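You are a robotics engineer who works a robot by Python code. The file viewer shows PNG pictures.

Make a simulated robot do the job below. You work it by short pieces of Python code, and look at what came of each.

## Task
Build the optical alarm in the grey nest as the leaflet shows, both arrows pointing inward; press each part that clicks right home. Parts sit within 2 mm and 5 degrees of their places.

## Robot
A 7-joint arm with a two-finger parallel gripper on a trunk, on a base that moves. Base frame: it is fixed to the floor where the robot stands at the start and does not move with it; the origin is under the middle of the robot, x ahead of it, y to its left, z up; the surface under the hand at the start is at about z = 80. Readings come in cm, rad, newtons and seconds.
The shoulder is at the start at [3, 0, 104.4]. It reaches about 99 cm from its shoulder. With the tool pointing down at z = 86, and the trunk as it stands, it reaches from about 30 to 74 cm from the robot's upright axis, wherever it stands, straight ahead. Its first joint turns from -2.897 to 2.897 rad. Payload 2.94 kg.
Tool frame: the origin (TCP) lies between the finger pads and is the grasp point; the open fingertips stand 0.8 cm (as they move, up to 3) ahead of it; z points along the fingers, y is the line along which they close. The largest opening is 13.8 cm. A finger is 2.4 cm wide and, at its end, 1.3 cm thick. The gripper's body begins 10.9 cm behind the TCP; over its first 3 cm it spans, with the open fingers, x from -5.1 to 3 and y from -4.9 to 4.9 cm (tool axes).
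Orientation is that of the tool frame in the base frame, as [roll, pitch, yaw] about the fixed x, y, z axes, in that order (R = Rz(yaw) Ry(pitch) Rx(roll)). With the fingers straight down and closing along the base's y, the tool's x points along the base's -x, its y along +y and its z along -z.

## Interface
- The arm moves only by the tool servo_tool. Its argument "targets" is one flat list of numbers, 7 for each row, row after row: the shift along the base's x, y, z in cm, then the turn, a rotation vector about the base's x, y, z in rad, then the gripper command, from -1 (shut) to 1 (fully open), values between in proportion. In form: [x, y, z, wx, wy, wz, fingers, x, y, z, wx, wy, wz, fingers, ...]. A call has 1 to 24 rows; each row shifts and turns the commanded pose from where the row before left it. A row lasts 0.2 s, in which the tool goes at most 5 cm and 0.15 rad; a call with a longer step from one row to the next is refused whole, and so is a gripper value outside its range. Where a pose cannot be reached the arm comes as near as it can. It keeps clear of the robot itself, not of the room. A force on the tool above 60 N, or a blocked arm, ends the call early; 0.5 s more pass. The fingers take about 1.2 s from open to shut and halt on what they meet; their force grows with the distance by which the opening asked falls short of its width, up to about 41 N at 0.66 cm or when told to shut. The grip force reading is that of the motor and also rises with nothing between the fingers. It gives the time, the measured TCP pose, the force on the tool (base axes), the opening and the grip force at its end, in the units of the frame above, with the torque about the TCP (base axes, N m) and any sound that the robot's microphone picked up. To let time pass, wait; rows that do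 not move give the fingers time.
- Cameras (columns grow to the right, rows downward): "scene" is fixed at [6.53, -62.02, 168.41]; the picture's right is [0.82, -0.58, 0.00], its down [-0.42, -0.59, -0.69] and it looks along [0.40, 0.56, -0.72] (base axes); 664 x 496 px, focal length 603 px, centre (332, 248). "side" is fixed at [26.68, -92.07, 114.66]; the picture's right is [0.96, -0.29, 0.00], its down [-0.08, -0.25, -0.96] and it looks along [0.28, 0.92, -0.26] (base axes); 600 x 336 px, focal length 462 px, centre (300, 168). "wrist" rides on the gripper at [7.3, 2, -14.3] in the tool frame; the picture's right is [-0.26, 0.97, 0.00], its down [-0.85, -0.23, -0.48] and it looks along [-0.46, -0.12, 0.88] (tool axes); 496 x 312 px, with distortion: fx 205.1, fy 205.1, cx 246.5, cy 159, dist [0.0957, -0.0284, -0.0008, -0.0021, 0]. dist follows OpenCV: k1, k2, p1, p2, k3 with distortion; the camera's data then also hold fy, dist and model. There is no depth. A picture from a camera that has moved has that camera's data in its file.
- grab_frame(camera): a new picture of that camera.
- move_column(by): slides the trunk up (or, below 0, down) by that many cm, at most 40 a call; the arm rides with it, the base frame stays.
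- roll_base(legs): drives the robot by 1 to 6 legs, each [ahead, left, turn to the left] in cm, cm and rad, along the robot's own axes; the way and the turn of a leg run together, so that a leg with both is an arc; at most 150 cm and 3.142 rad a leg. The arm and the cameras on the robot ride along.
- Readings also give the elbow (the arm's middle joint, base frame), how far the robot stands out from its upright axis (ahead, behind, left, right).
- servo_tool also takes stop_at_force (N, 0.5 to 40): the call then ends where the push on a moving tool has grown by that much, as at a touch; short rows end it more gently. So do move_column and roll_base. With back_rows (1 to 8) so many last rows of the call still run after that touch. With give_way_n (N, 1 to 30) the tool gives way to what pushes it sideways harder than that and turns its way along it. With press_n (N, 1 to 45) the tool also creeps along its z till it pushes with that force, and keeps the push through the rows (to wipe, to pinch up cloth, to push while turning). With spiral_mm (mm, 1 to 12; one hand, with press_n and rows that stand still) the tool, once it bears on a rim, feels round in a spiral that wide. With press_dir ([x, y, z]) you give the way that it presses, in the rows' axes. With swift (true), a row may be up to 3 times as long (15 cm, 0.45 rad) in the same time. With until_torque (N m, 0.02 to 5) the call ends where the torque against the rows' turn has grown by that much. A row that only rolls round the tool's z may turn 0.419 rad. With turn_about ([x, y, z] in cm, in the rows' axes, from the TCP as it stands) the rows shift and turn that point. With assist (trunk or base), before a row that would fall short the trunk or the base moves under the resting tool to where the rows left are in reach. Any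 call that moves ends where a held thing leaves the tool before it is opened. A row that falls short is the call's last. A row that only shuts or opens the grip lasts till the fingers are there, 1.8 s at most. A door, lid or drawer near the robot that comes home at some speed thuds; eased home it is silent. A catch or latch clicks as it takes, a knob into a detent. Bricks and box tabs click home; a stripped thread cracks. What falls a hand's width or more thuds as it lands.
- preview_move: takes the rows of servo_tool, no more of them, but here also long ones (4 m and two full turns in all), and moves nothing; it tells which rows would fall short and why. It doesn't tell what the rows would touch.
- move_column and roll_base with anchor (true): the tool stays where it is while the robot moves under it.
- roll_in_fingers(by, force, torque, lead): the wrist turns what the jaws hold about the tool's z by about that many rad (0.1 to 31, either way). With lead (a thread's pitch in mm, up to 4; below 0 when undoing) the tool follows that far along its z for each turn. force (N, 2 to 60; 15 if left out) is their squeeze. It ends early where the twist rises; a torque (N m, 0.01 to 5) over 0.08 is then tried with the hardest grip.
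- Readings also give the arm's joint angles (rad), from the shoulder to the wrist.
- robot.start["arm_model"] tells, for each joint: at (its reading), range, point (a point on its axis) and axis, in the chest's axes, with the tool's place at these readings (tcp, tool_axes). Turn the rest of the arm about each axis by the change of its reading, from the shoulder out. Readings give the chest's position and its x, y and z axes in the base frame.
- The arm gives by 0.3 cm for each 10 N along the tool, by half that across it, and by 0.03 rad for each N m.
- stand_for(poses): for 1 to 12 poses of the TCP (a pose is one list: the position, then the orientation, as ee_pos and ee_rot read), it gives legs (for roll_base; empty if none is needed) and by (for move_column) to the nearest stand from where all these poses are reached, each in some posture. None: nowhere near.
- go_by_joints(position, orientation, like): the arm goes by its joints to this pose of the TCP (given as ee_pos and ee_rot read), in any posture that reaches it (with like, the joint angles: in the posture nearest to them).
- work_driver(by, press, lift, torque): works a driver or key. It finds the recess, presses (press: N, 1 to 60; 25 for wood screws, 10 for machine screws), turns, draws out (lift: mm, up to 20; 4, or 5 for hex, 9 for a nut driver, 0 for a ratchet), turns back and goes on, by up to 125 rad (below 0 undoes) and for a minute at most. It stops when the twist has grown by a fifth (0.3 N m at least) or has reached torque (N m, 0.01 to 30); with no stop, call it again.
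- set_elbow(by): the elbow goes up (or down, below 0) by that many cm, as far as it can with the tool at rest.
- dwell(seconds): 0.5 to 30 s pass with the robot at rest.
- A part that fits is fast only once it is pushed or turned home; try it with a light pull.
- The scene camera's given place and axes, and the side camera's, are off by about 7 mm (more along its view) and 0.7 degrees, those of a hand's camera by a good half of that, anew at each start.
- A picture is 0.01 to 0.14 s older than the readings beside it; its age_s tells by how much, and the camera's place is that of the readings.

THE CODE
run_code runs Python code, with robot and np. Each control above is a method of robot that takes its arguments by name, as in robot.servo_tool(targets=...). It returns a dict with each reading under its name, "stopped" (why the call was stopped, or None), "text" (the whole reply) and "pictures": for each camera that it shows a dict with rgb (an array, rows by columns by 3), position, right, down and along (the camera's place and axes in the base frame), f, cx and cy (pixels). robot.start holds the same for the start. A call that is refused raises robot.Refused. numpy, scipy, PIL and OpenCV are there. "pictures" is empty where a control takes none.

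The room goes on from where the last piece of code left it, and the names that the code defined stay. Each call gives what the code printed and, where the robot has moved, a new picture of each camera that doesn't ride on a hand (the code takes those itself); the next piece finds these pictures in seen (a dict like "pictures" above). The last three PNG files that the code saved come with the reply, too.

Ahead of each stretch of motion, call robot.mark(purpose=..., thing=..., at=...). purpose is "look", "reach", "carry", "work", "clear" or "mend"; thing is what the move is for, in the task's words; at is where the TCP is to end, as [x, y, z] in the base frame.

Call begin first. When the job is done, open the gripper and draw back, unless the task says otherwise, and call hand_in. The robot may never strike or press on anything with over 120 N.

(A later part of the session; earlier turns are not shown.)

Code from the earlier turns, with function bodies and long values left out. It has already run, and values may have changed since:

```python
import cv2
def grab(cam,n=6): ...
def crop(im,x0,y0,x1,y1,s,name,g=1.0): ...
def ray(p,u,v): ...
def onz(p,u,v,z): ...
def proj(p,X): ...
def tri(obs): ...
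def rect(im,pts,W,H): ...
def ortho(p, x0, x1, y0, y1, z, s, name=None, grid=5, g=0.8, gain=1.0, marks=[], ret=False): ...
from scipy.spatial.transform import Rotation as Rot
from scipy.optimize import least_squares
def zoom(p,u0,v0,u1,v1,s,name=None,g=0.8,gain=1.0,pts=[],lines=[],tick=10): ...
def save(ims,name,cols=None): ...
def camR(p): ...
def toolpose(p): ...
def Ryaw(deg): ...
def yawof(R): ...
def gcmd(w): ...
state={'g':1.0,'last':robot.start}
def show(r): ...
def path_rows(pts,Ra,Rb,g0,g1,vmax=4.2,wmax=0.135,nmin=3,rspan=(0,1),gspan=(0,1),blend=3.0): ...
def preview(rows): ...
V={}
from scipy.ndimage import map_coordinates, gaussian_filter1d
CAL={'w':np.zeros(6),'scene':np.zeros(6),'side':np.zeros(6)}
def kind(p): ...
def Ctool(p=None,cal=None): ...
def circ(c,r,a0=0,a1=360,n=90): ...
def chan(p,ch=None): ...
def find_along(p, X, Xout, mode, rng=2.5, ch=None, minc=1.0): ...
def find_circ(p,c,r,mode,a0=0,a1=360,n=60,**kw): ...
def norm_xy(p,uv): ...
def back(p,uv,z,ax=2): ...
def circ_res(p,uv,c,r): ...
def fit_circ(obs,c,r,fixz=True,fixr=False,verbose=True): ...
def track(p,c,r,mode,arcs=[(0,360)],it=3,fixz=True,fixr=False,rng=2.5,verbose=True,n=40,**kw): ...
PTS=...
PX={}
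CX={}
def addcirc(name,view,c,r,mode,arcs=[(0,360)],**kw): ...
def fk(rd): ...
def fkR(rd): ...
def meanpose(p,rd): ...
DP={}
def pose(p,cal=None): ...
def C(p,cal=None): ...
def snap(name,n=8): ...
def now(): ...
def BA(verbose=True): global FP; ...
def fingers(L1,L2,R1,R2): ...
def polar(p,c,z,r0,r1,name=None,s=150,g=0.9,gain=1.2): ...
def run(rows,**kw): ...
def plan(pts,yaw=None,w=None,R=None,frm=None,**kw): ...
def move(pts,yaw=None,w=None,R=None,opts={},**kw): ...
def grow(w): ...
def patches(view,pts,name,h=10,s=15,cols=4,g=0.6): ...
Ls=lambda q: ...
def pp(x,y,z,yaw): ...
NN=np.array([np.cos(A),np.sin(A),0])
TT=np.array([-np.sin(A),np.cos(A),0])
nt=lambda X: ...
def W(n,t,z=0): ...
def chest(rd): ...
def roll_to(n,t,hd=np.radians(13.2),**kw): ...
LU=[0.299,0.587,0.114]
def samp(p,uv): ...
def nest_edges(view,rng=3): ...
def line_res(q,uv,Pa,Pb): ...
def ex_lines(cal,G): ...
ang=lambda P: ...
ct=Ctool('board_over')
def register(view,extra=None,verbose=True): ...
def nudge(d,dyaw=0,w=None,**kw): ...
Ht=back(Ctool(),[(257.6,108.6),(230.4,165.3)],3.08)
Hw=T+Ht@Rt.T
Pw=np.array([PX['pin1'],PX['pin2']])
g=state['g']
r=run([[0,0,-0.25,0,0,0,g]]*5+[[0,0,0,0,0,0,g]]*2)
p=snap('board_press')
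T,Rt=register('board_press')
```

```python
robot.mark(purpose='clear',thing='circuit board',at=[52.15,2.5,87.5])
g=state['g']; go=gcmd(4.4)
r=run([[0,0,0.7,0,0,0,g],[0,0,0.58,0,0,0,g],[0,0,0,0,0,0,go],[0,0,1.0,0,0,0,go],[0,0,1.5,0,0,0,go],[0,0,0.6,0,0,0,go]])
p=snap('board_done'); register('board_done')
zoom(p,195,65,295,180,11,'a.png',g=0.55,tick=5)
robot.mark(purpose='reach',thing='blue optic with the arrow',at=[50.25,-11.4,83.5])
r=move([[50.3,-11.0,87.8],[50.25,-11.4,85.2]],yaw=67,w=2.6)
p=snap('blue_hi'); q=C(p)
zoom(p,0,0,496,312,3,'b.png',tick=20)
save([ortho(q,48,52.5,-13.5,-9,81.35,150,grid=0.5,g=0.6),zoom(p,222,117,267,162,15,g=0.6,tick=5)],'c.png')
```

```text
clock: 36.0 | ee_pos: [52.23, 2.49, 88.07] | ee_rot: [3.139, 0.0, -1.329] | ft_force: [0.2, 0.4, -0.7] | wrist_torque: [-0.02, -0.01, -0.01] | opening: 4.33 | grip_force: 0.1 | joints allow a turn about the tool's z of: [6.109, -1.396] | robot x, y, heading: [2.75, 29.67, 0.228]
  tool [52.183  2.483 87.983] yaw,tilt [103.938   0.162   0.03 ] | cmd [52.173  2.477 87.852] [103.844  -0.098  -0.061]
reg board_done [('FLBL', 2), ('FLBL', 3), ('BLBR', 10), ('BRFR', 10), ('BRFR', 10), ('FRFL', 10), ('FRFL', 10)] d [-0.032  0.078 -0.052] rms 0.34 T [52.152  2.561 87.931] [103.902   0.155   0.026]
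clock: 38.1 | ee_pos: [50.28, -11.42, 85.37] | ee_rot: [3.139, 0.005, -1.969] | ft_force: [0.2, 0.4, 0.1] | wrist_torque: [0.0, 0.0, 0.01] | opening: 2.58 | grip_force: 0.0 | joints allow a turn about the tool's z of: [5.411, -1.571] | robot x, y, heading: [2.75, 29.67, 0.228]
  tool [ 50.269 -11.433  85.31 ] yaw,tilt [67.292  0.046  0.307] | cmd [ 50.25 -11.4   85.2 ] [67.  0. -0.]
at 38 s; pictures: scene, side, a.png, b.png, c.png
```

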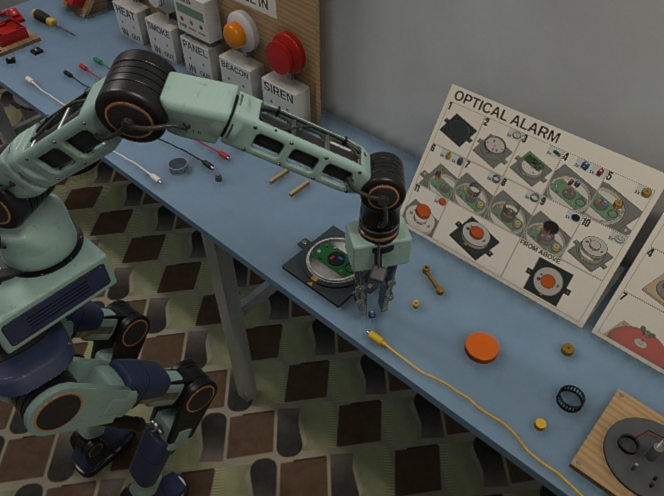

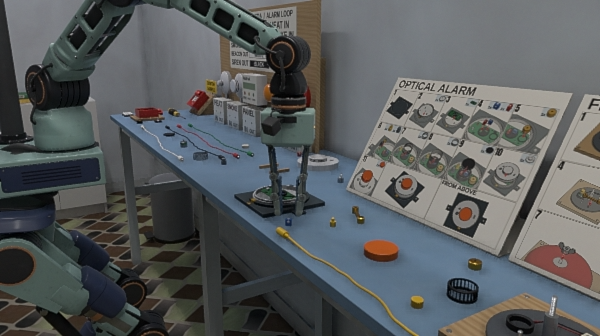

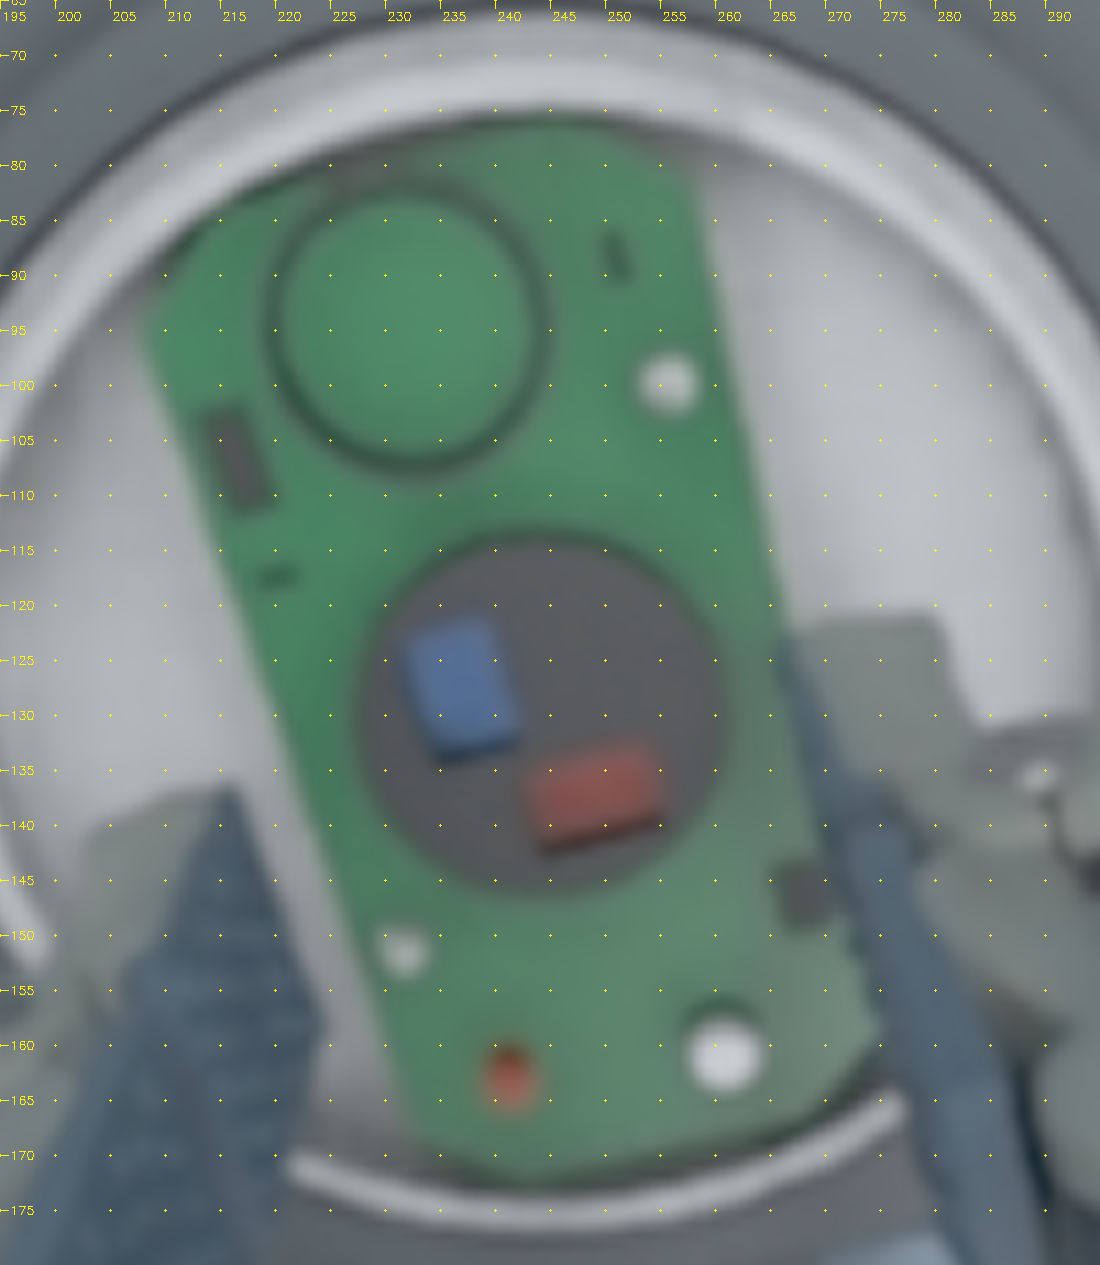

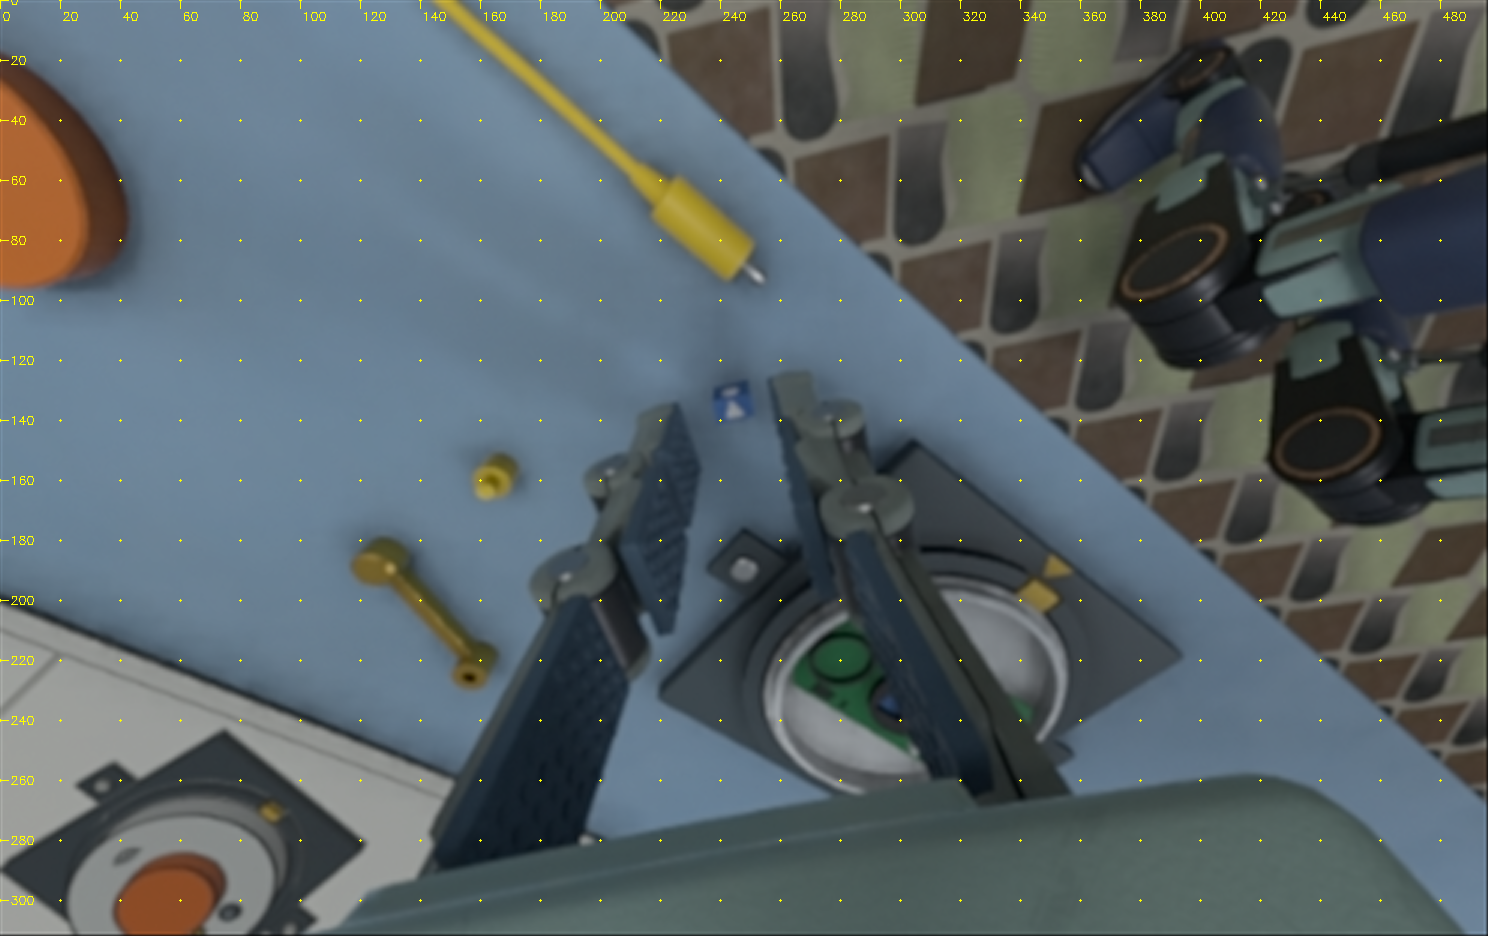

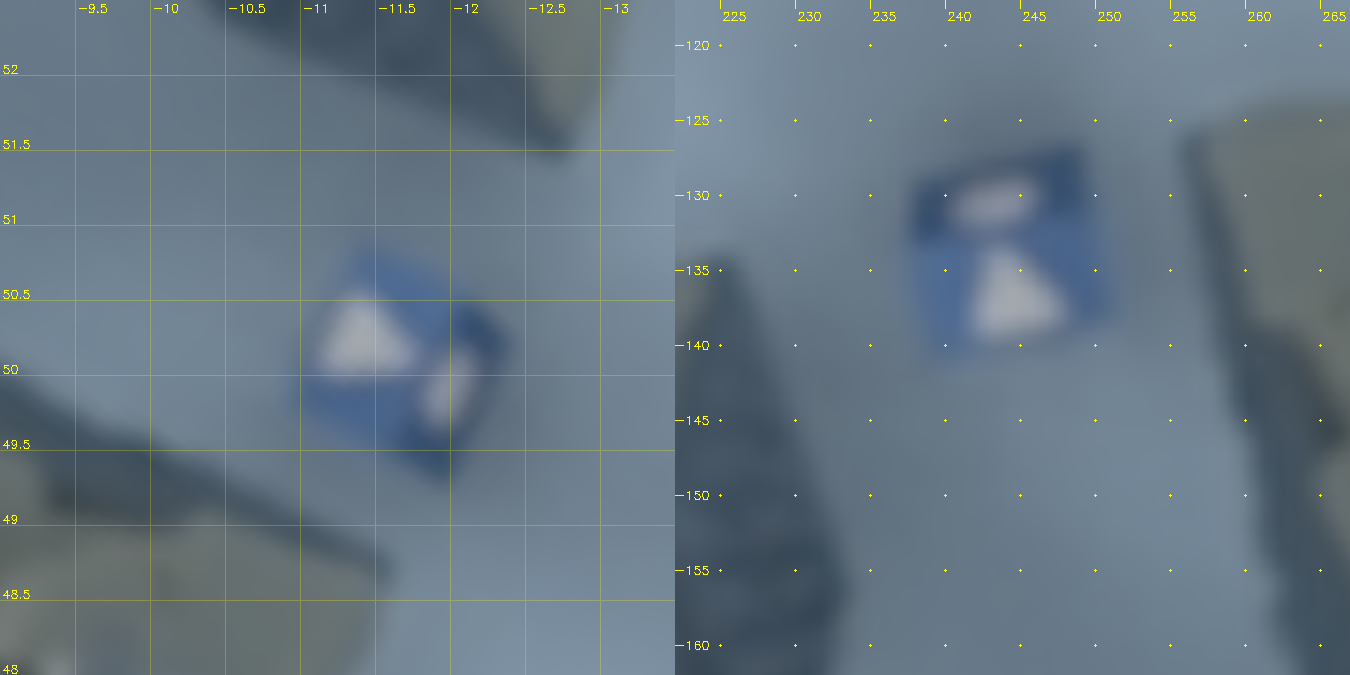

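```python
def box_lines(c,yaw,lx,ly,z0,z1):
    a=np.radians(yaw); ex=np.array([np.cos(a),np.sin(a),0]); ey=np.array([-np.sin(a),np.cos(a),0])
    cs=[np.array([c[0],c[1],0])+sx*lx/2*ex+sy*ly/2*ey for sx,sy in((1,1),(1,-1),(-1,-1),(-1,1),(1,1))]
    return [np.array([k+[0,0,z1] for k in cs]),np.array([k+[0,0,z0] for k in cs])]
def look(q,X,L=[],h=14,s=18,g=0.6,gain=1.0,pts=[],lum=False):
    u,v=np.round(proj(q,np.array(X,float)))
    if lum: q=dict(q); q['f32']=np.repeat(chan(q,LU)[...,None],3,2)
    return zoom(q,u-h,v-h,u+h,v+h,s,g=g,gain=gain,tick=5,lines=[proj(q,l) for l in L],pts=[proj(q,np.array(x,float)) for x in pts])
register('blue_hi')
cb_=[50.2,-11.42]; L=box_lines(cb_,65.3,0.7,1.2,79.97,81.37)
save([look(C(v),cb_+[80.7],L) for v in('blue_hi','base_over','base_in2','base_done')]+[look(C(v),cb_+[80.7]) for v in('blue_hi','base_over','base_in2','base_done')],'a.png',4)
fingers((225.8,133.8),(233.9,156.3),(255.3,126),None)
```

```text
reg blue_hi [('FLBL', 9), ('BLBR', 2), ('BLBR', 10)] d [0.025 0.018 0.026] rms 0.37 T [ 50.294 -11.415  85.337] [67.281  0.043  0.324]
yL,yR,tip [-1.348  1.331  2.874] res [ 0.1 -0.3 -0.1  0.4 -0.  -0.2]
at 38 s; pictures: none, as the robot has not moved
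```

View /workdir/runs/start0/a.png

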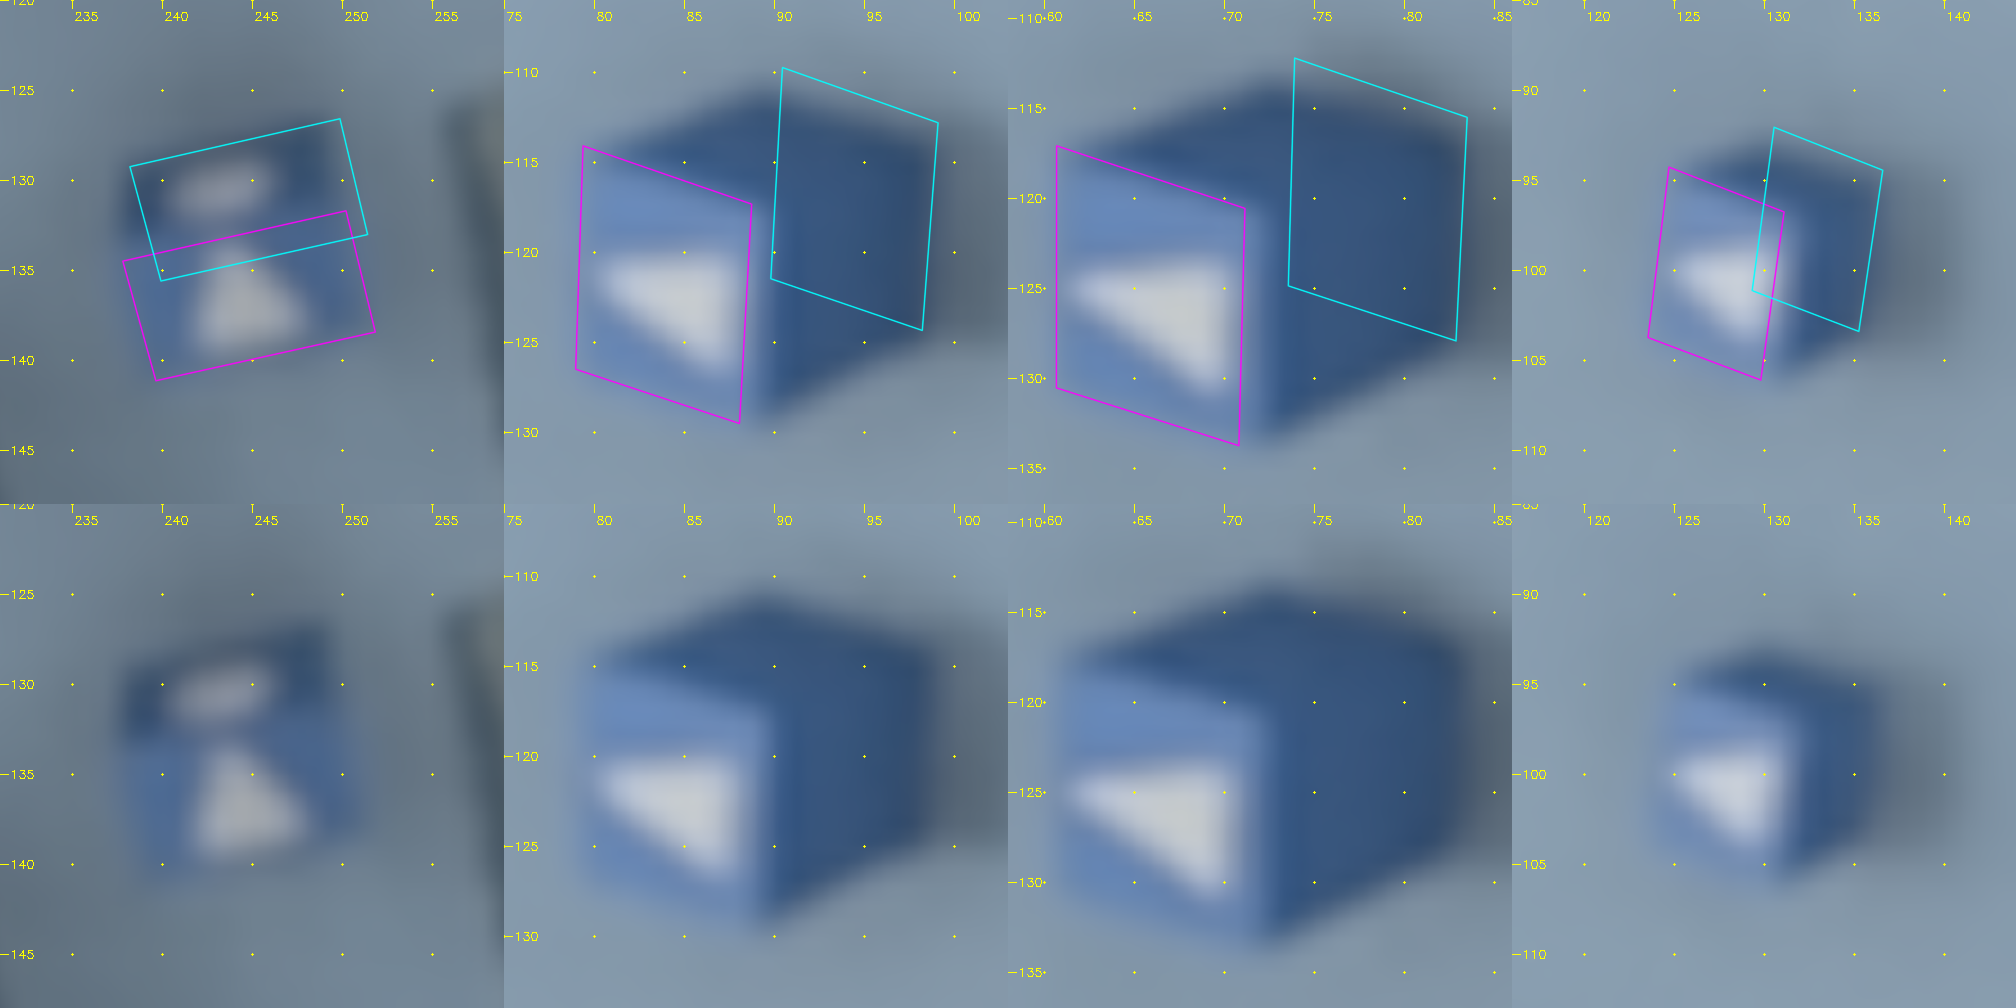

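```python
T,Rt=pose('blue_hi')
rows=nudge(np.array([50.25,-11.42,83.38])-T,65.3-yawof(Rt)[0],w=2.0)
r=run(np.r_[rows,grow(0.3)])
p=snap('blue_grip'); T,Rt=register('blue_grip')
ct=Ctool(p); L=box_lines([0,0],0,0.75,1.17,T[2]-79.97,T[2]-81.27)
save([look(ct,[0,0,2.7],L,h=18),look(ct,[0,0,2.7],h=18)],'a.png')
```

```text
clock: 39.6 | ee_pos: [50.11, -11.39, 83.36] | ee_rot: [3.141, 0.004, -2.0] | ft_force: [-1.7, 1.7, -0.2] | wrist_torque: [0.03, -0.01, -0.01] | opening: 1.19 | grip_force: 36.1 | joints allow a turn about the tool's z of: [5.411, -1.571] | robot x, y, heading: [2.75, 29.67, 0.228]
  tool [ 50.205 -11.456  83.324] yaw,tilt [65.426 -0.029  0.227] | cmd [ 50.206 -11.405  83.243] [65.019  0.    -0.   ]
reg blue_grip [('FLBL', 10), ('BLBR', 10)] d [-0.027  0.045  0.031] rms 0.19 T [ 50.178 -11.41   83.355] [65.426 -0.024  0.24 ]
at 40 s; pictures: scene, side, a.png
```

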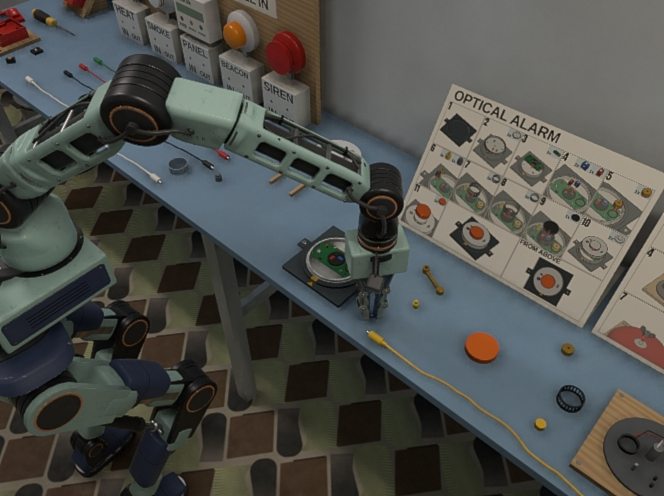

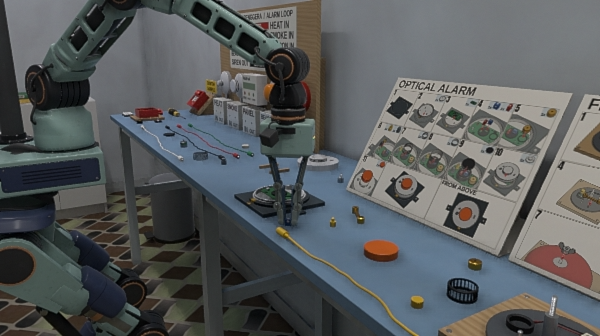

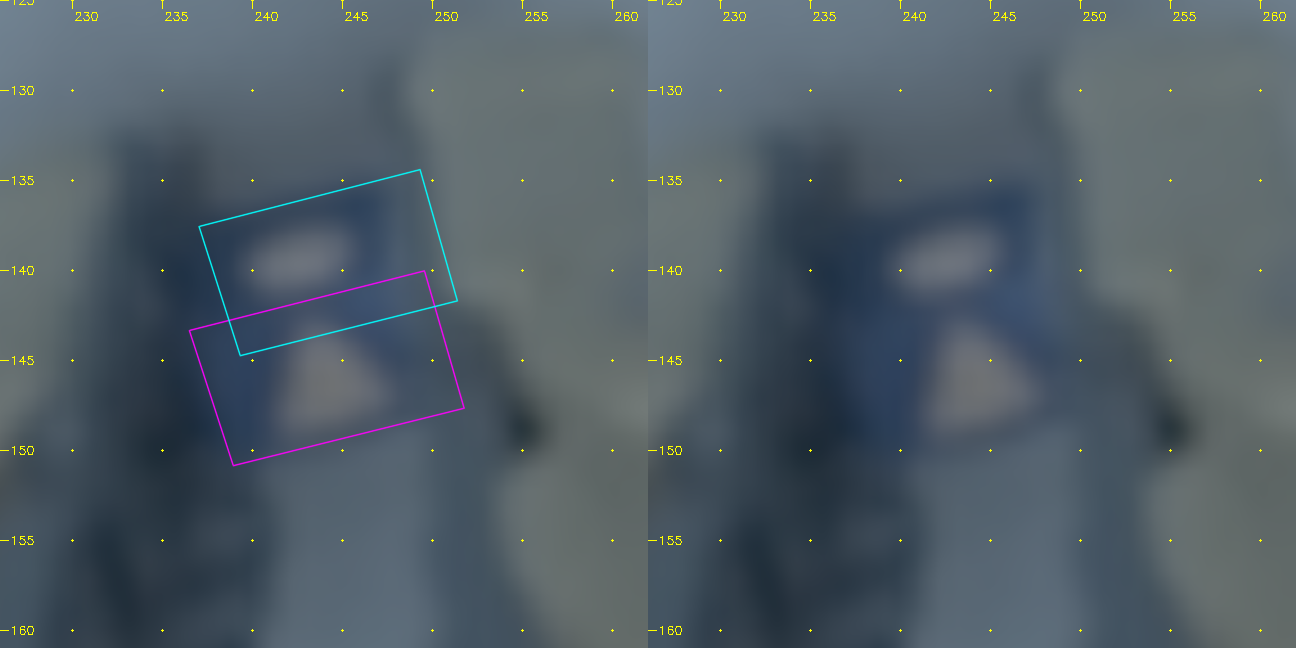

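```python
CC=np.array([52.115,2.665,0])
def B(n,t,z): return CC+W(n,t,z)
def north(q,n0,n1,t0,t1,z,s,grid=0.5,g=0.6,gain=1.0,L=[],lum=False,org=None):
    # nest-aligned picture: up=+n, right=-t
    org=CC if org is None else np.array([org[0],org[1],0])
    H=int((n1-n0)*s);Wd=int((t1-t0)*s)
    ns=n1-np.arange(H)/s; ts=t1-np.arange(Wd)/s
    X=org+ns[:,None,None]*NN+ts[None,:,None]*TT+[0,0,z]
    uv=proj(q,X).astype(np.float32); src=q['f32'].astype(np.float32)
    if lum: src=np.repeat(chan(q,LU)[...,None],3,2).astype(np.float32)
    a=cv2.remap(src,uv[...,0],uv[...,1],cv2.INTER_CUBIC)
    if lum: lo,hi=np.percentile(a,[0.3,lum if lum>1 else 99]); a=(a-lo)/(hi-lo)*255
    a=(255*(np.clip(a*gain,0,255)/255)**g).astype(np.uint8).copy()
    for n in np.arange(np.ceil(n0/grid)*grid,n1,grid):
        cv2.putText(a,'%g'%round(n,2),(2,int((n1-n)*s)+4),0,0.4,(255,255,0),1)
        for t in np.arange(np.ceil(t0/grid)*grid,t1,grid): cv2.circle(a,(int(round((t1-t)*s)),int(round((n1-n)*s))),1,(255,255,0),-1)
    for t in np.arange(np.ceil(t0/grid)*grid,t1,grid): cv2.putText(a,'%g'%round(t,2),(int((t1-t)*s)-6,12),0,0.4,(255,255,0),1)
    for i,l in enumerate(L):
        Y=back(q,proj(q,np.array(l)),z)-org; P2=np.stack([(t1-Y@TT)*s,(n1-Y@NN)*s],1)
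        cv2.polylines(a,[(P2*16).astype(np.int32)],False,[(255,0,255),(0,255,255),(255,255,0),(0,255,0)][i%4],1,cv2.LINE_AA,4)
    return a
save([north(C(v),-2,2,-2,2,82.07,180,g=0.8,lum=l,gain=1 if l else 1.6) for v in('board_in','board_done') for l in(False,True)],'d.png',2)
north(C('board_done'),-3,3,-5.5,5.5,82.07,130)
save([north(C(v),-3,3,-5.5,5.5,82.07,120) for v in('board_in','board_done')],'e.png',1)
for v in('board_in','board_done'):
    c,r_,uv=track(C(v),B(0,0,82.07),1.8,'up',[(50,160)],ch=LU,fixr=True); print(nt(c-CC))
    c,r_,uv=track(C(v),B(0.2,-3.7,82.0),1.2,'valley',ch=LU); print(nt(c-CC))
```

```text
circle [52.12   2.673 82.07 ] r 1.800 n 12 rms 0.07
[0.007 0.007]
  circle [53.155 -0.931 82.   ] r 1.134 n 40 rms 0.13
[ 0.191 -3.738]
  circle [52.167  2.645 82.07 ] r 1.800 n 12 rms 0.07
[ 0.046 -0.031]
  circle [53.2   -0.925 82.   ] r 1.140 n 40 rms 0.14
[ 0.236 -3.743]
at 40 s; pictures: d.png, e.png
```

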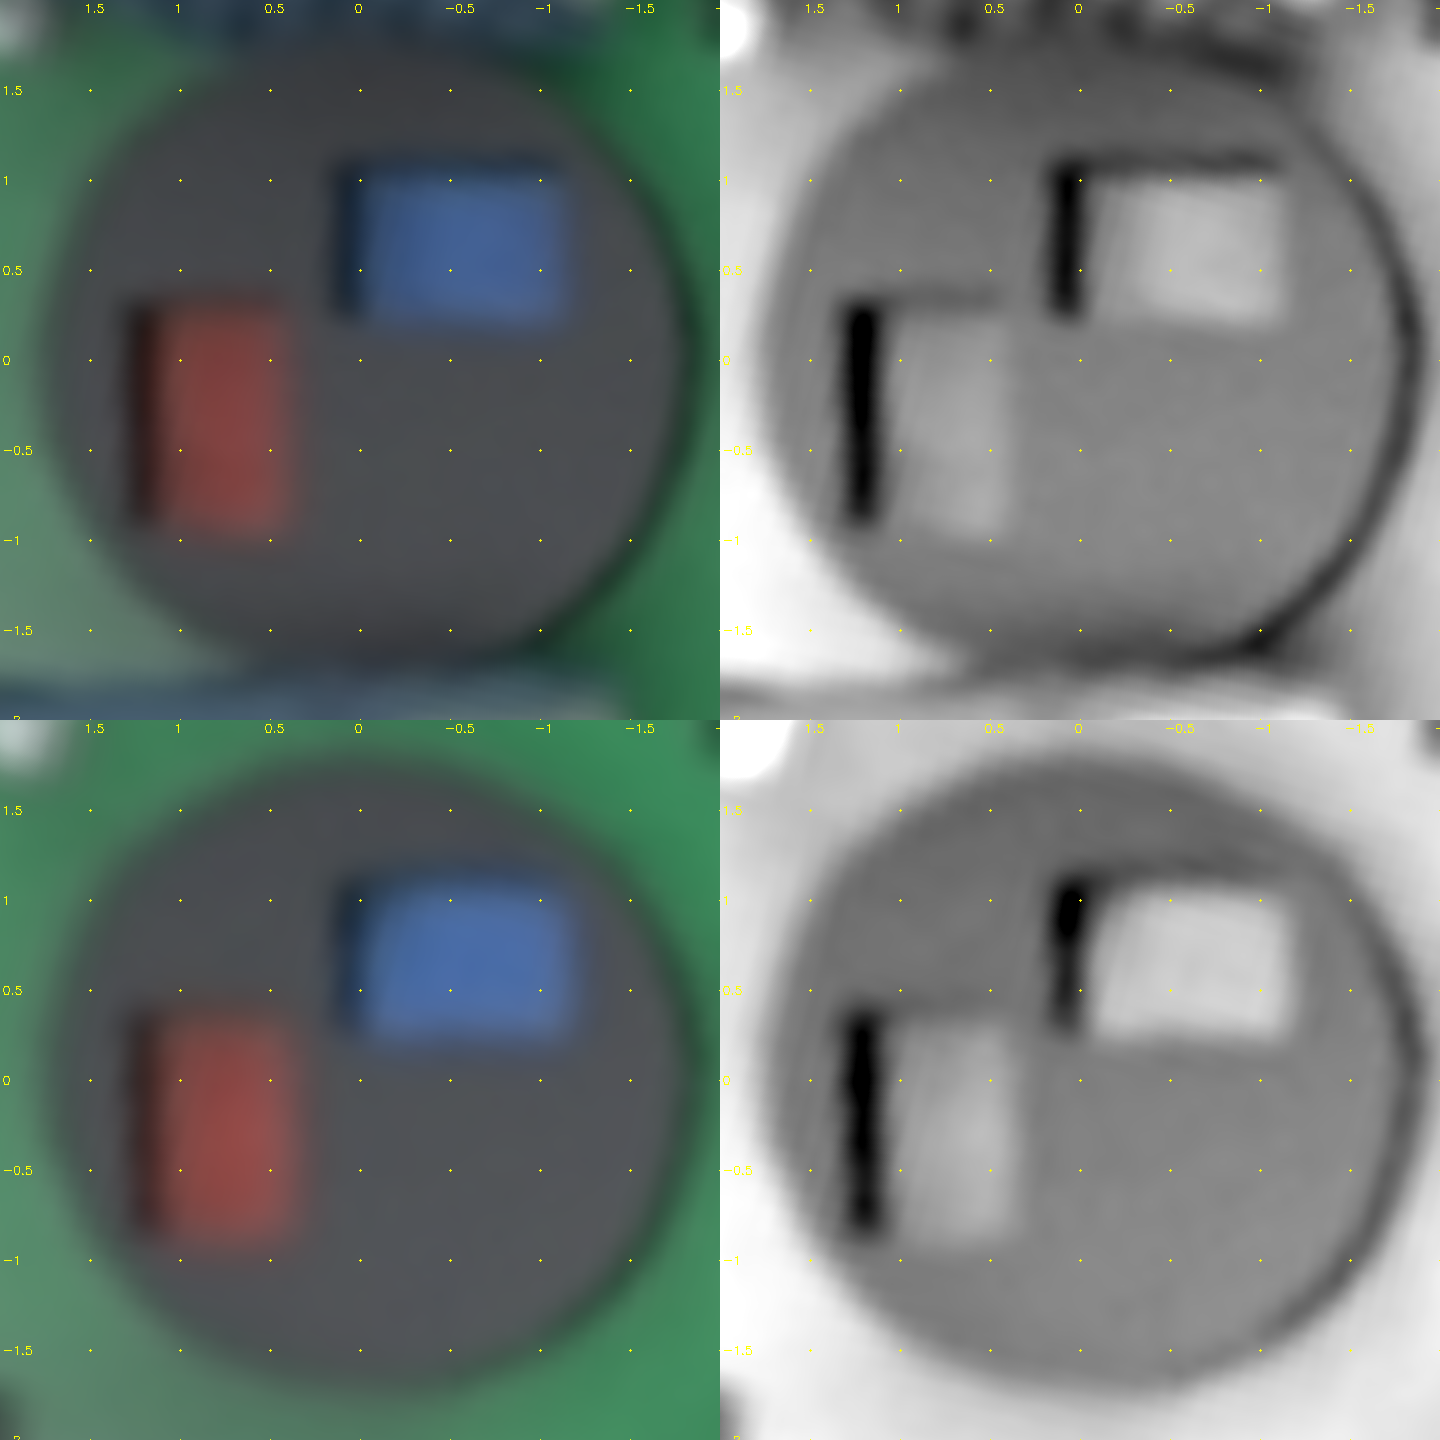

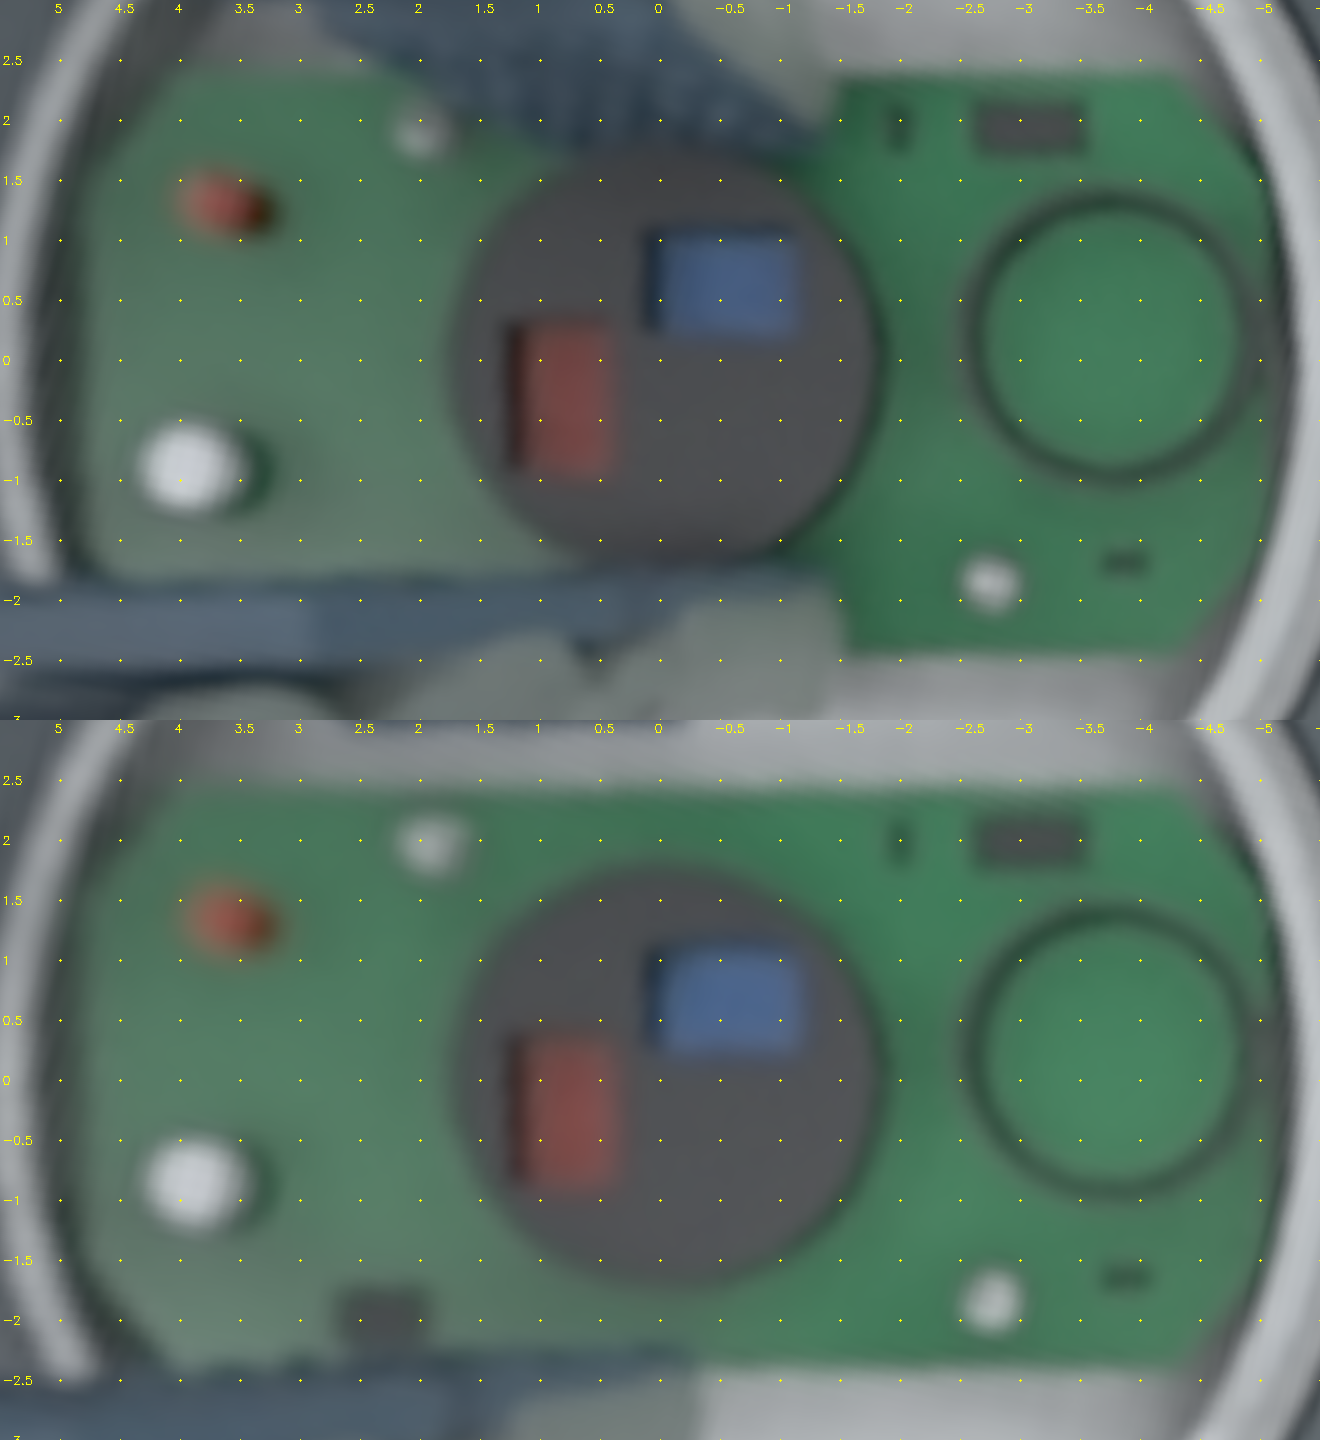

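```python
CC=CC+W(0.04,-0.02)
tg=B(0.66,-0.49,85.9); print(tg)
robot.mark(purpose='carry',thing='blue optic into the blue pocket, arrow inward',at=[float(tg[0]),float(tg[1]),85.15])
T=state['cT']
r=move([[T[0],T[1],88],[tg[0],tg[1],88],tg],yaw=13.2,blend=2.5)
p=snap('blue_over'); T,Rt=register('blue_over'); q=C(p); print(nt(T+Rt@[0,0,3.385]-CC))
def toolbox(T,Rt,x,y,lx,ly,z0,z1): return [T+l@Rt.T for l in box_lines([x,y],0,lx,ly,z0,z1)]
zoom(p,120,0,340,215,5,'a.png')
pk=box_lines(B(0.66,-0.49,0),13.2,0.92,1.32,81.77,82.07); pk2=box_lines(B(-0.31,0.85,0),13.2,1.32,0.92,81.77,82.07)
Lr=[pk[0],pk2[0],circ(B(0,0,82.07),1.8),circ(B(0.19,-3.72,82.0),1.14)]
save([north(q,-3,3,-5.5,5.5,82.07,120,L=Lr),north(q,-3,3,-5.5,5.5,82.07,120)],'b.png',1)
c,r_,uv=track(q,B(0.2,-3.7,82.0),1.14,'valley',[(150,390)],ch=LU,fixr=True); print(nt(c-CC))
```

```text
[52.913  2.328 85.9  ]
clock: 42.0 | ee_pos: [52.74, 2.33, 85.99] | ee_rot: [-3.141, 0.004, -2.906] | ft_force: [0.5, 0.1, 0.4] | wrist_torque: [0.02, 0.03, -0.01] | opening: 1.19 | grip_force: 36.2 | joints allow a turn about the tool's z of: [4.363, -2.967] | robot x, y, heading: [2.75, 29.66, 0.228]
  tool [52.769  2.267 85.952] yaw,tilt [13.466 -0.116  0.022] | cmd [52.913  2.328 85.9  ] [13.2  0.  -0. ]
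reg blue_over [('FLBL', 10), ('BLBR', 7), ('BLBR', 3), ('BRFR', 6), ('BRFR', 10), ('FRFL', 10), ('FRFL', 10)] d [ 0.022  0.057 -0.01 ] rms 0.45 T [52.791  2.324 85.942] [13.514 -0.116  0.03 ]
[ 0.547 -0.466]
  circle [53.148 -0.908 82.   ] r 1.140 n 23 rms 0.39
[ 0.15  -3.694]
at 42 s; pictures: scene, side, a.png, b.png
```

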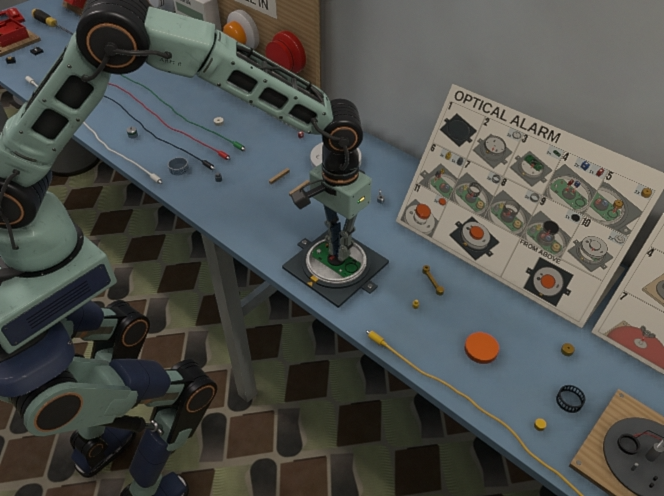

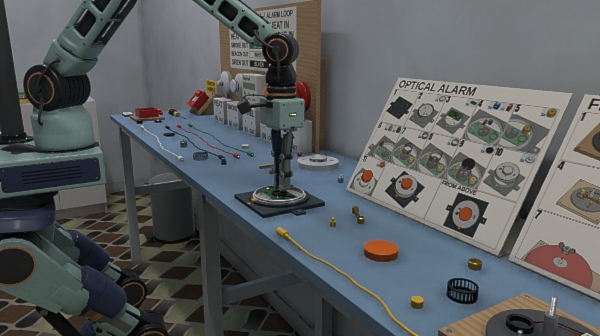

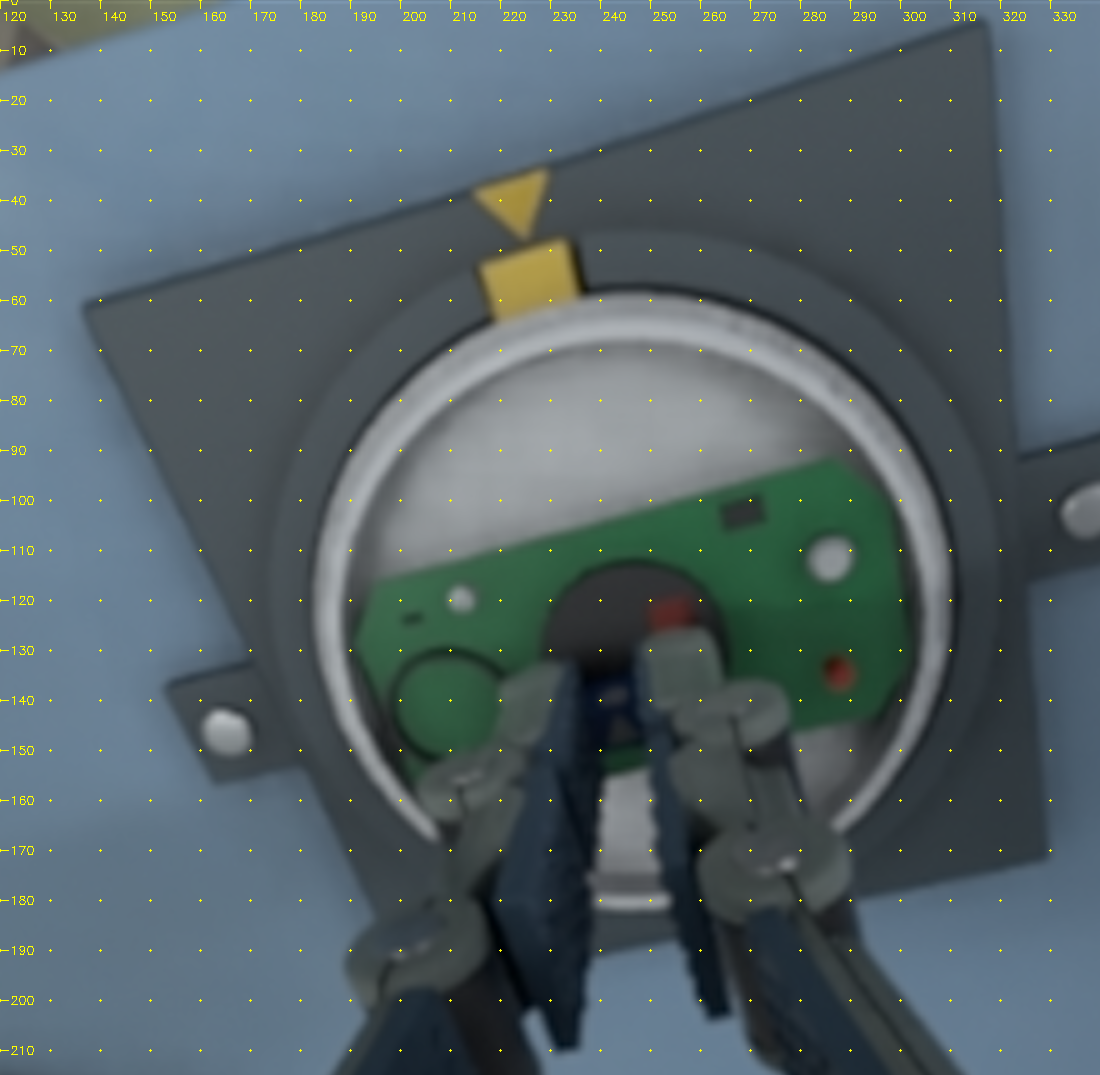

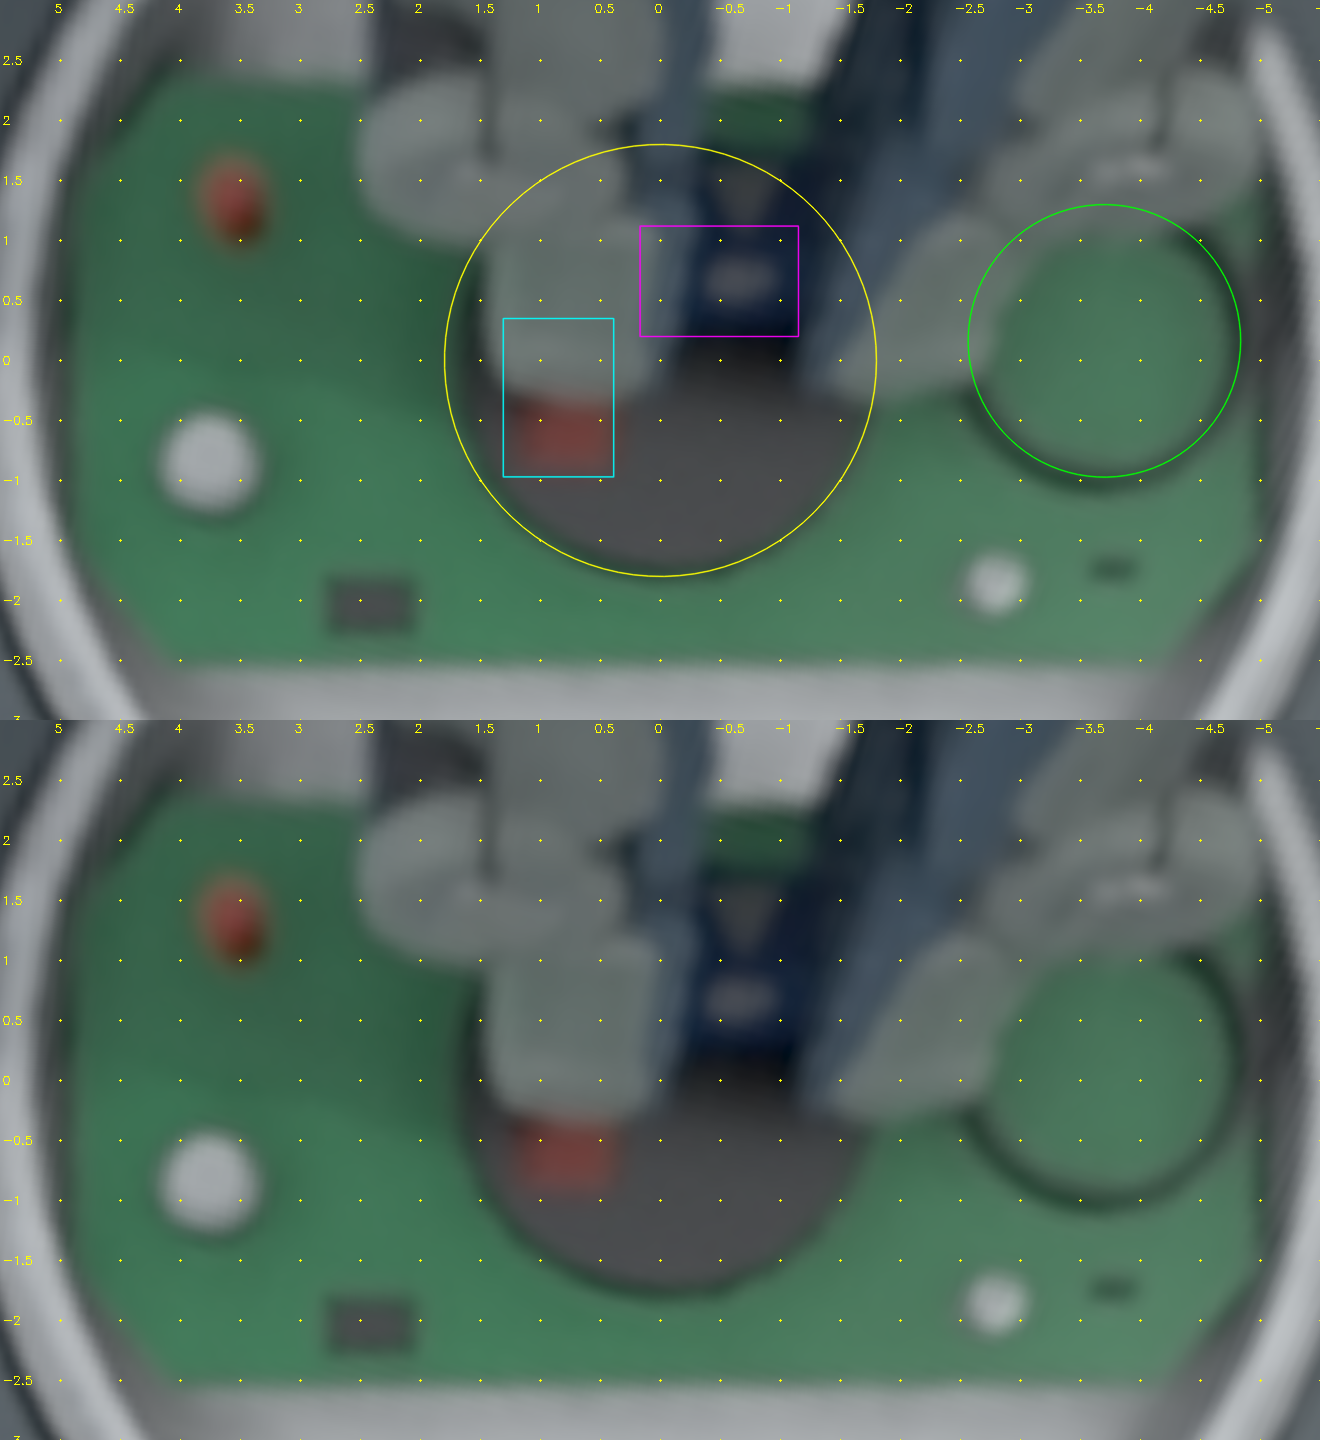

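```python
def blob(q,X,rad,dark=True,s=40,ch=None,it=3):
    # centroid of a dark/bright flat blob near X (on plane z=X[2])
    X=np.array(X,float); im=chan(q,ch if ch is not None else LU)
    k=np.arange(-rad,rad+1e-6,1/s); gx,gy=np.meshgrid(k,k,indexing='ij'); rr=np.hypot(gx,gy)
    for i in range(it):
        uv=proj(q,np.stack([X[0]+gx,X[1]+gy,np.full_like(gx,X[2])],-1)); a=map_coordinates(im,[uv[...,1],uv[...,0]],order=1)
        ring=(rr>rad*0.85)&(rr<=rad); A_=np.c_[np.ones(ring.sum()),gx[ring],gy[ring]]; co=np.linalg.lstsq(A_,a[ring],rcond=None)[0]
        d=(a-(co[0]+co[1]*gx+co[2]*gy))*(-1 if dark else 1); d[rr>rad]=0; w=np.clip(d-0.35*d.max(),0,0.35*d.max())
        X[:2]+=[(w*gx).sum()/w.sum(),(w*gy).sum()/w.sum()]
    return X
BF={'chipS':((-1.69,-3.83,81.8),0.4,True),'chipB':((-2.0,2.45,81.82),0.55,True),'sw':((-0.92,3.68,82.25),0.6,False),'pin1':((-1.9,-2.75,82.1),0.42,False),'chip3':((1.95,-3.0,81.82),0.55,True),'chip4':((1.95,-1.9,81.8),0.38,True)}
def feats(view,ks=BF):
    q=C(view); return {k:np.round(nt(blob(q,B(*BF[k][0]),BF[k][1],BF[k][2])-CC),3) for k in ks}
for v in('board_in','board_done','blue_over'): print(v,feats(v))
r=run(nudge(W(0.13,-0.06,-0.33),-0.3,nmin=2))
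p=snap('blue_near'); T,Rt=register('blue_near'); q=C(p); print(nt(T+Rt@[0,0,3.385]-CC)); print(feats('blue_near',['chipS','chipB','sw','pin1']))
ct=Ctool(p); L=box_lines([0,0],0,0.78,1.19,3.385,2.085)
save([look(ct,[0,0,2.7],L,h=22,s=15,gain=2),look(q,T+Rt@[0,0,2.7],Lr[:3],h=22,s=15,gain=2)],'a.png')
```

```text
board_in {'chipS': array([-1.723, -3.8  ]), 'chipB': array([-1.934,  2.459]), 'sw': array([-0.946,  3.845]), 'pin1': array([-1.9  , -2.737]), 'chip3': array([ 2.059, -2.982]), 'chip4': array([ 1.965, -1.89 ])}
board_done {'chipS': array([-1.683, -3.811]), 'chipB': array([-1.968,  2.48 ]), 'sw': array([-0.898,  3.817]), 'pin1': array([-1.901, -2.763]), 'chip3': array([ 2.121, -2.979]), 'chip4': array([ 2.006, -1.909])}
blue_over {'chipS': array([-1.669, -3.855]), 'chipB': array([-2.039,  2.425]), 'sw': array([-0.89 ,  3.741]), 'pin1': array([-1.878, -2.803]), 'chip3': array([ 2.031, -2.914]), 'chip4': array([ 2.059, -2.008])}
clock: 42.8 | ee_pos: [52.99, 2.36, 85.68] | ee_rot: [3.141, 0.003, -2.915] | ft_force: [-0.7, 0.7, -0.5] | wrist_torque: [0.0, 0.03, -0.02] | opening: 1.19 | grip_force: 36.1 | joints allow a turn about the tool's z of: [4.363, -2.967] | robot x, y, heading: [2.75, 29.67, 0.228]
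  tool [53.025  2.307 85.649] yaw,tilt [13.073 -0.123  0.043] | cmd [53.053  2.3   85.57 ] [12.9  0.  -0. ]
reg blue_near [('FLBL', 10), ('BLBR', 7), ('BLBR', 3), ('BRFR', 7), ('BRFR', 10), ('FRFL', 10), ('FRFL', 8)] d [ 0.043 -0.04   0.013] rms 0.44 T [53.068  2.267 85.661] [13.089 -0.125  0.046]
[ 0.805 -0.585]
{'chipS': array([-1.669, -3.864]), 'chipB': array([-2.029,  2.427]), 'sw': array([-0.894,  3.731]), 'pin1': array([-1.875, -2.826])}
at 43 s; pictures: scene, side, a.png
```

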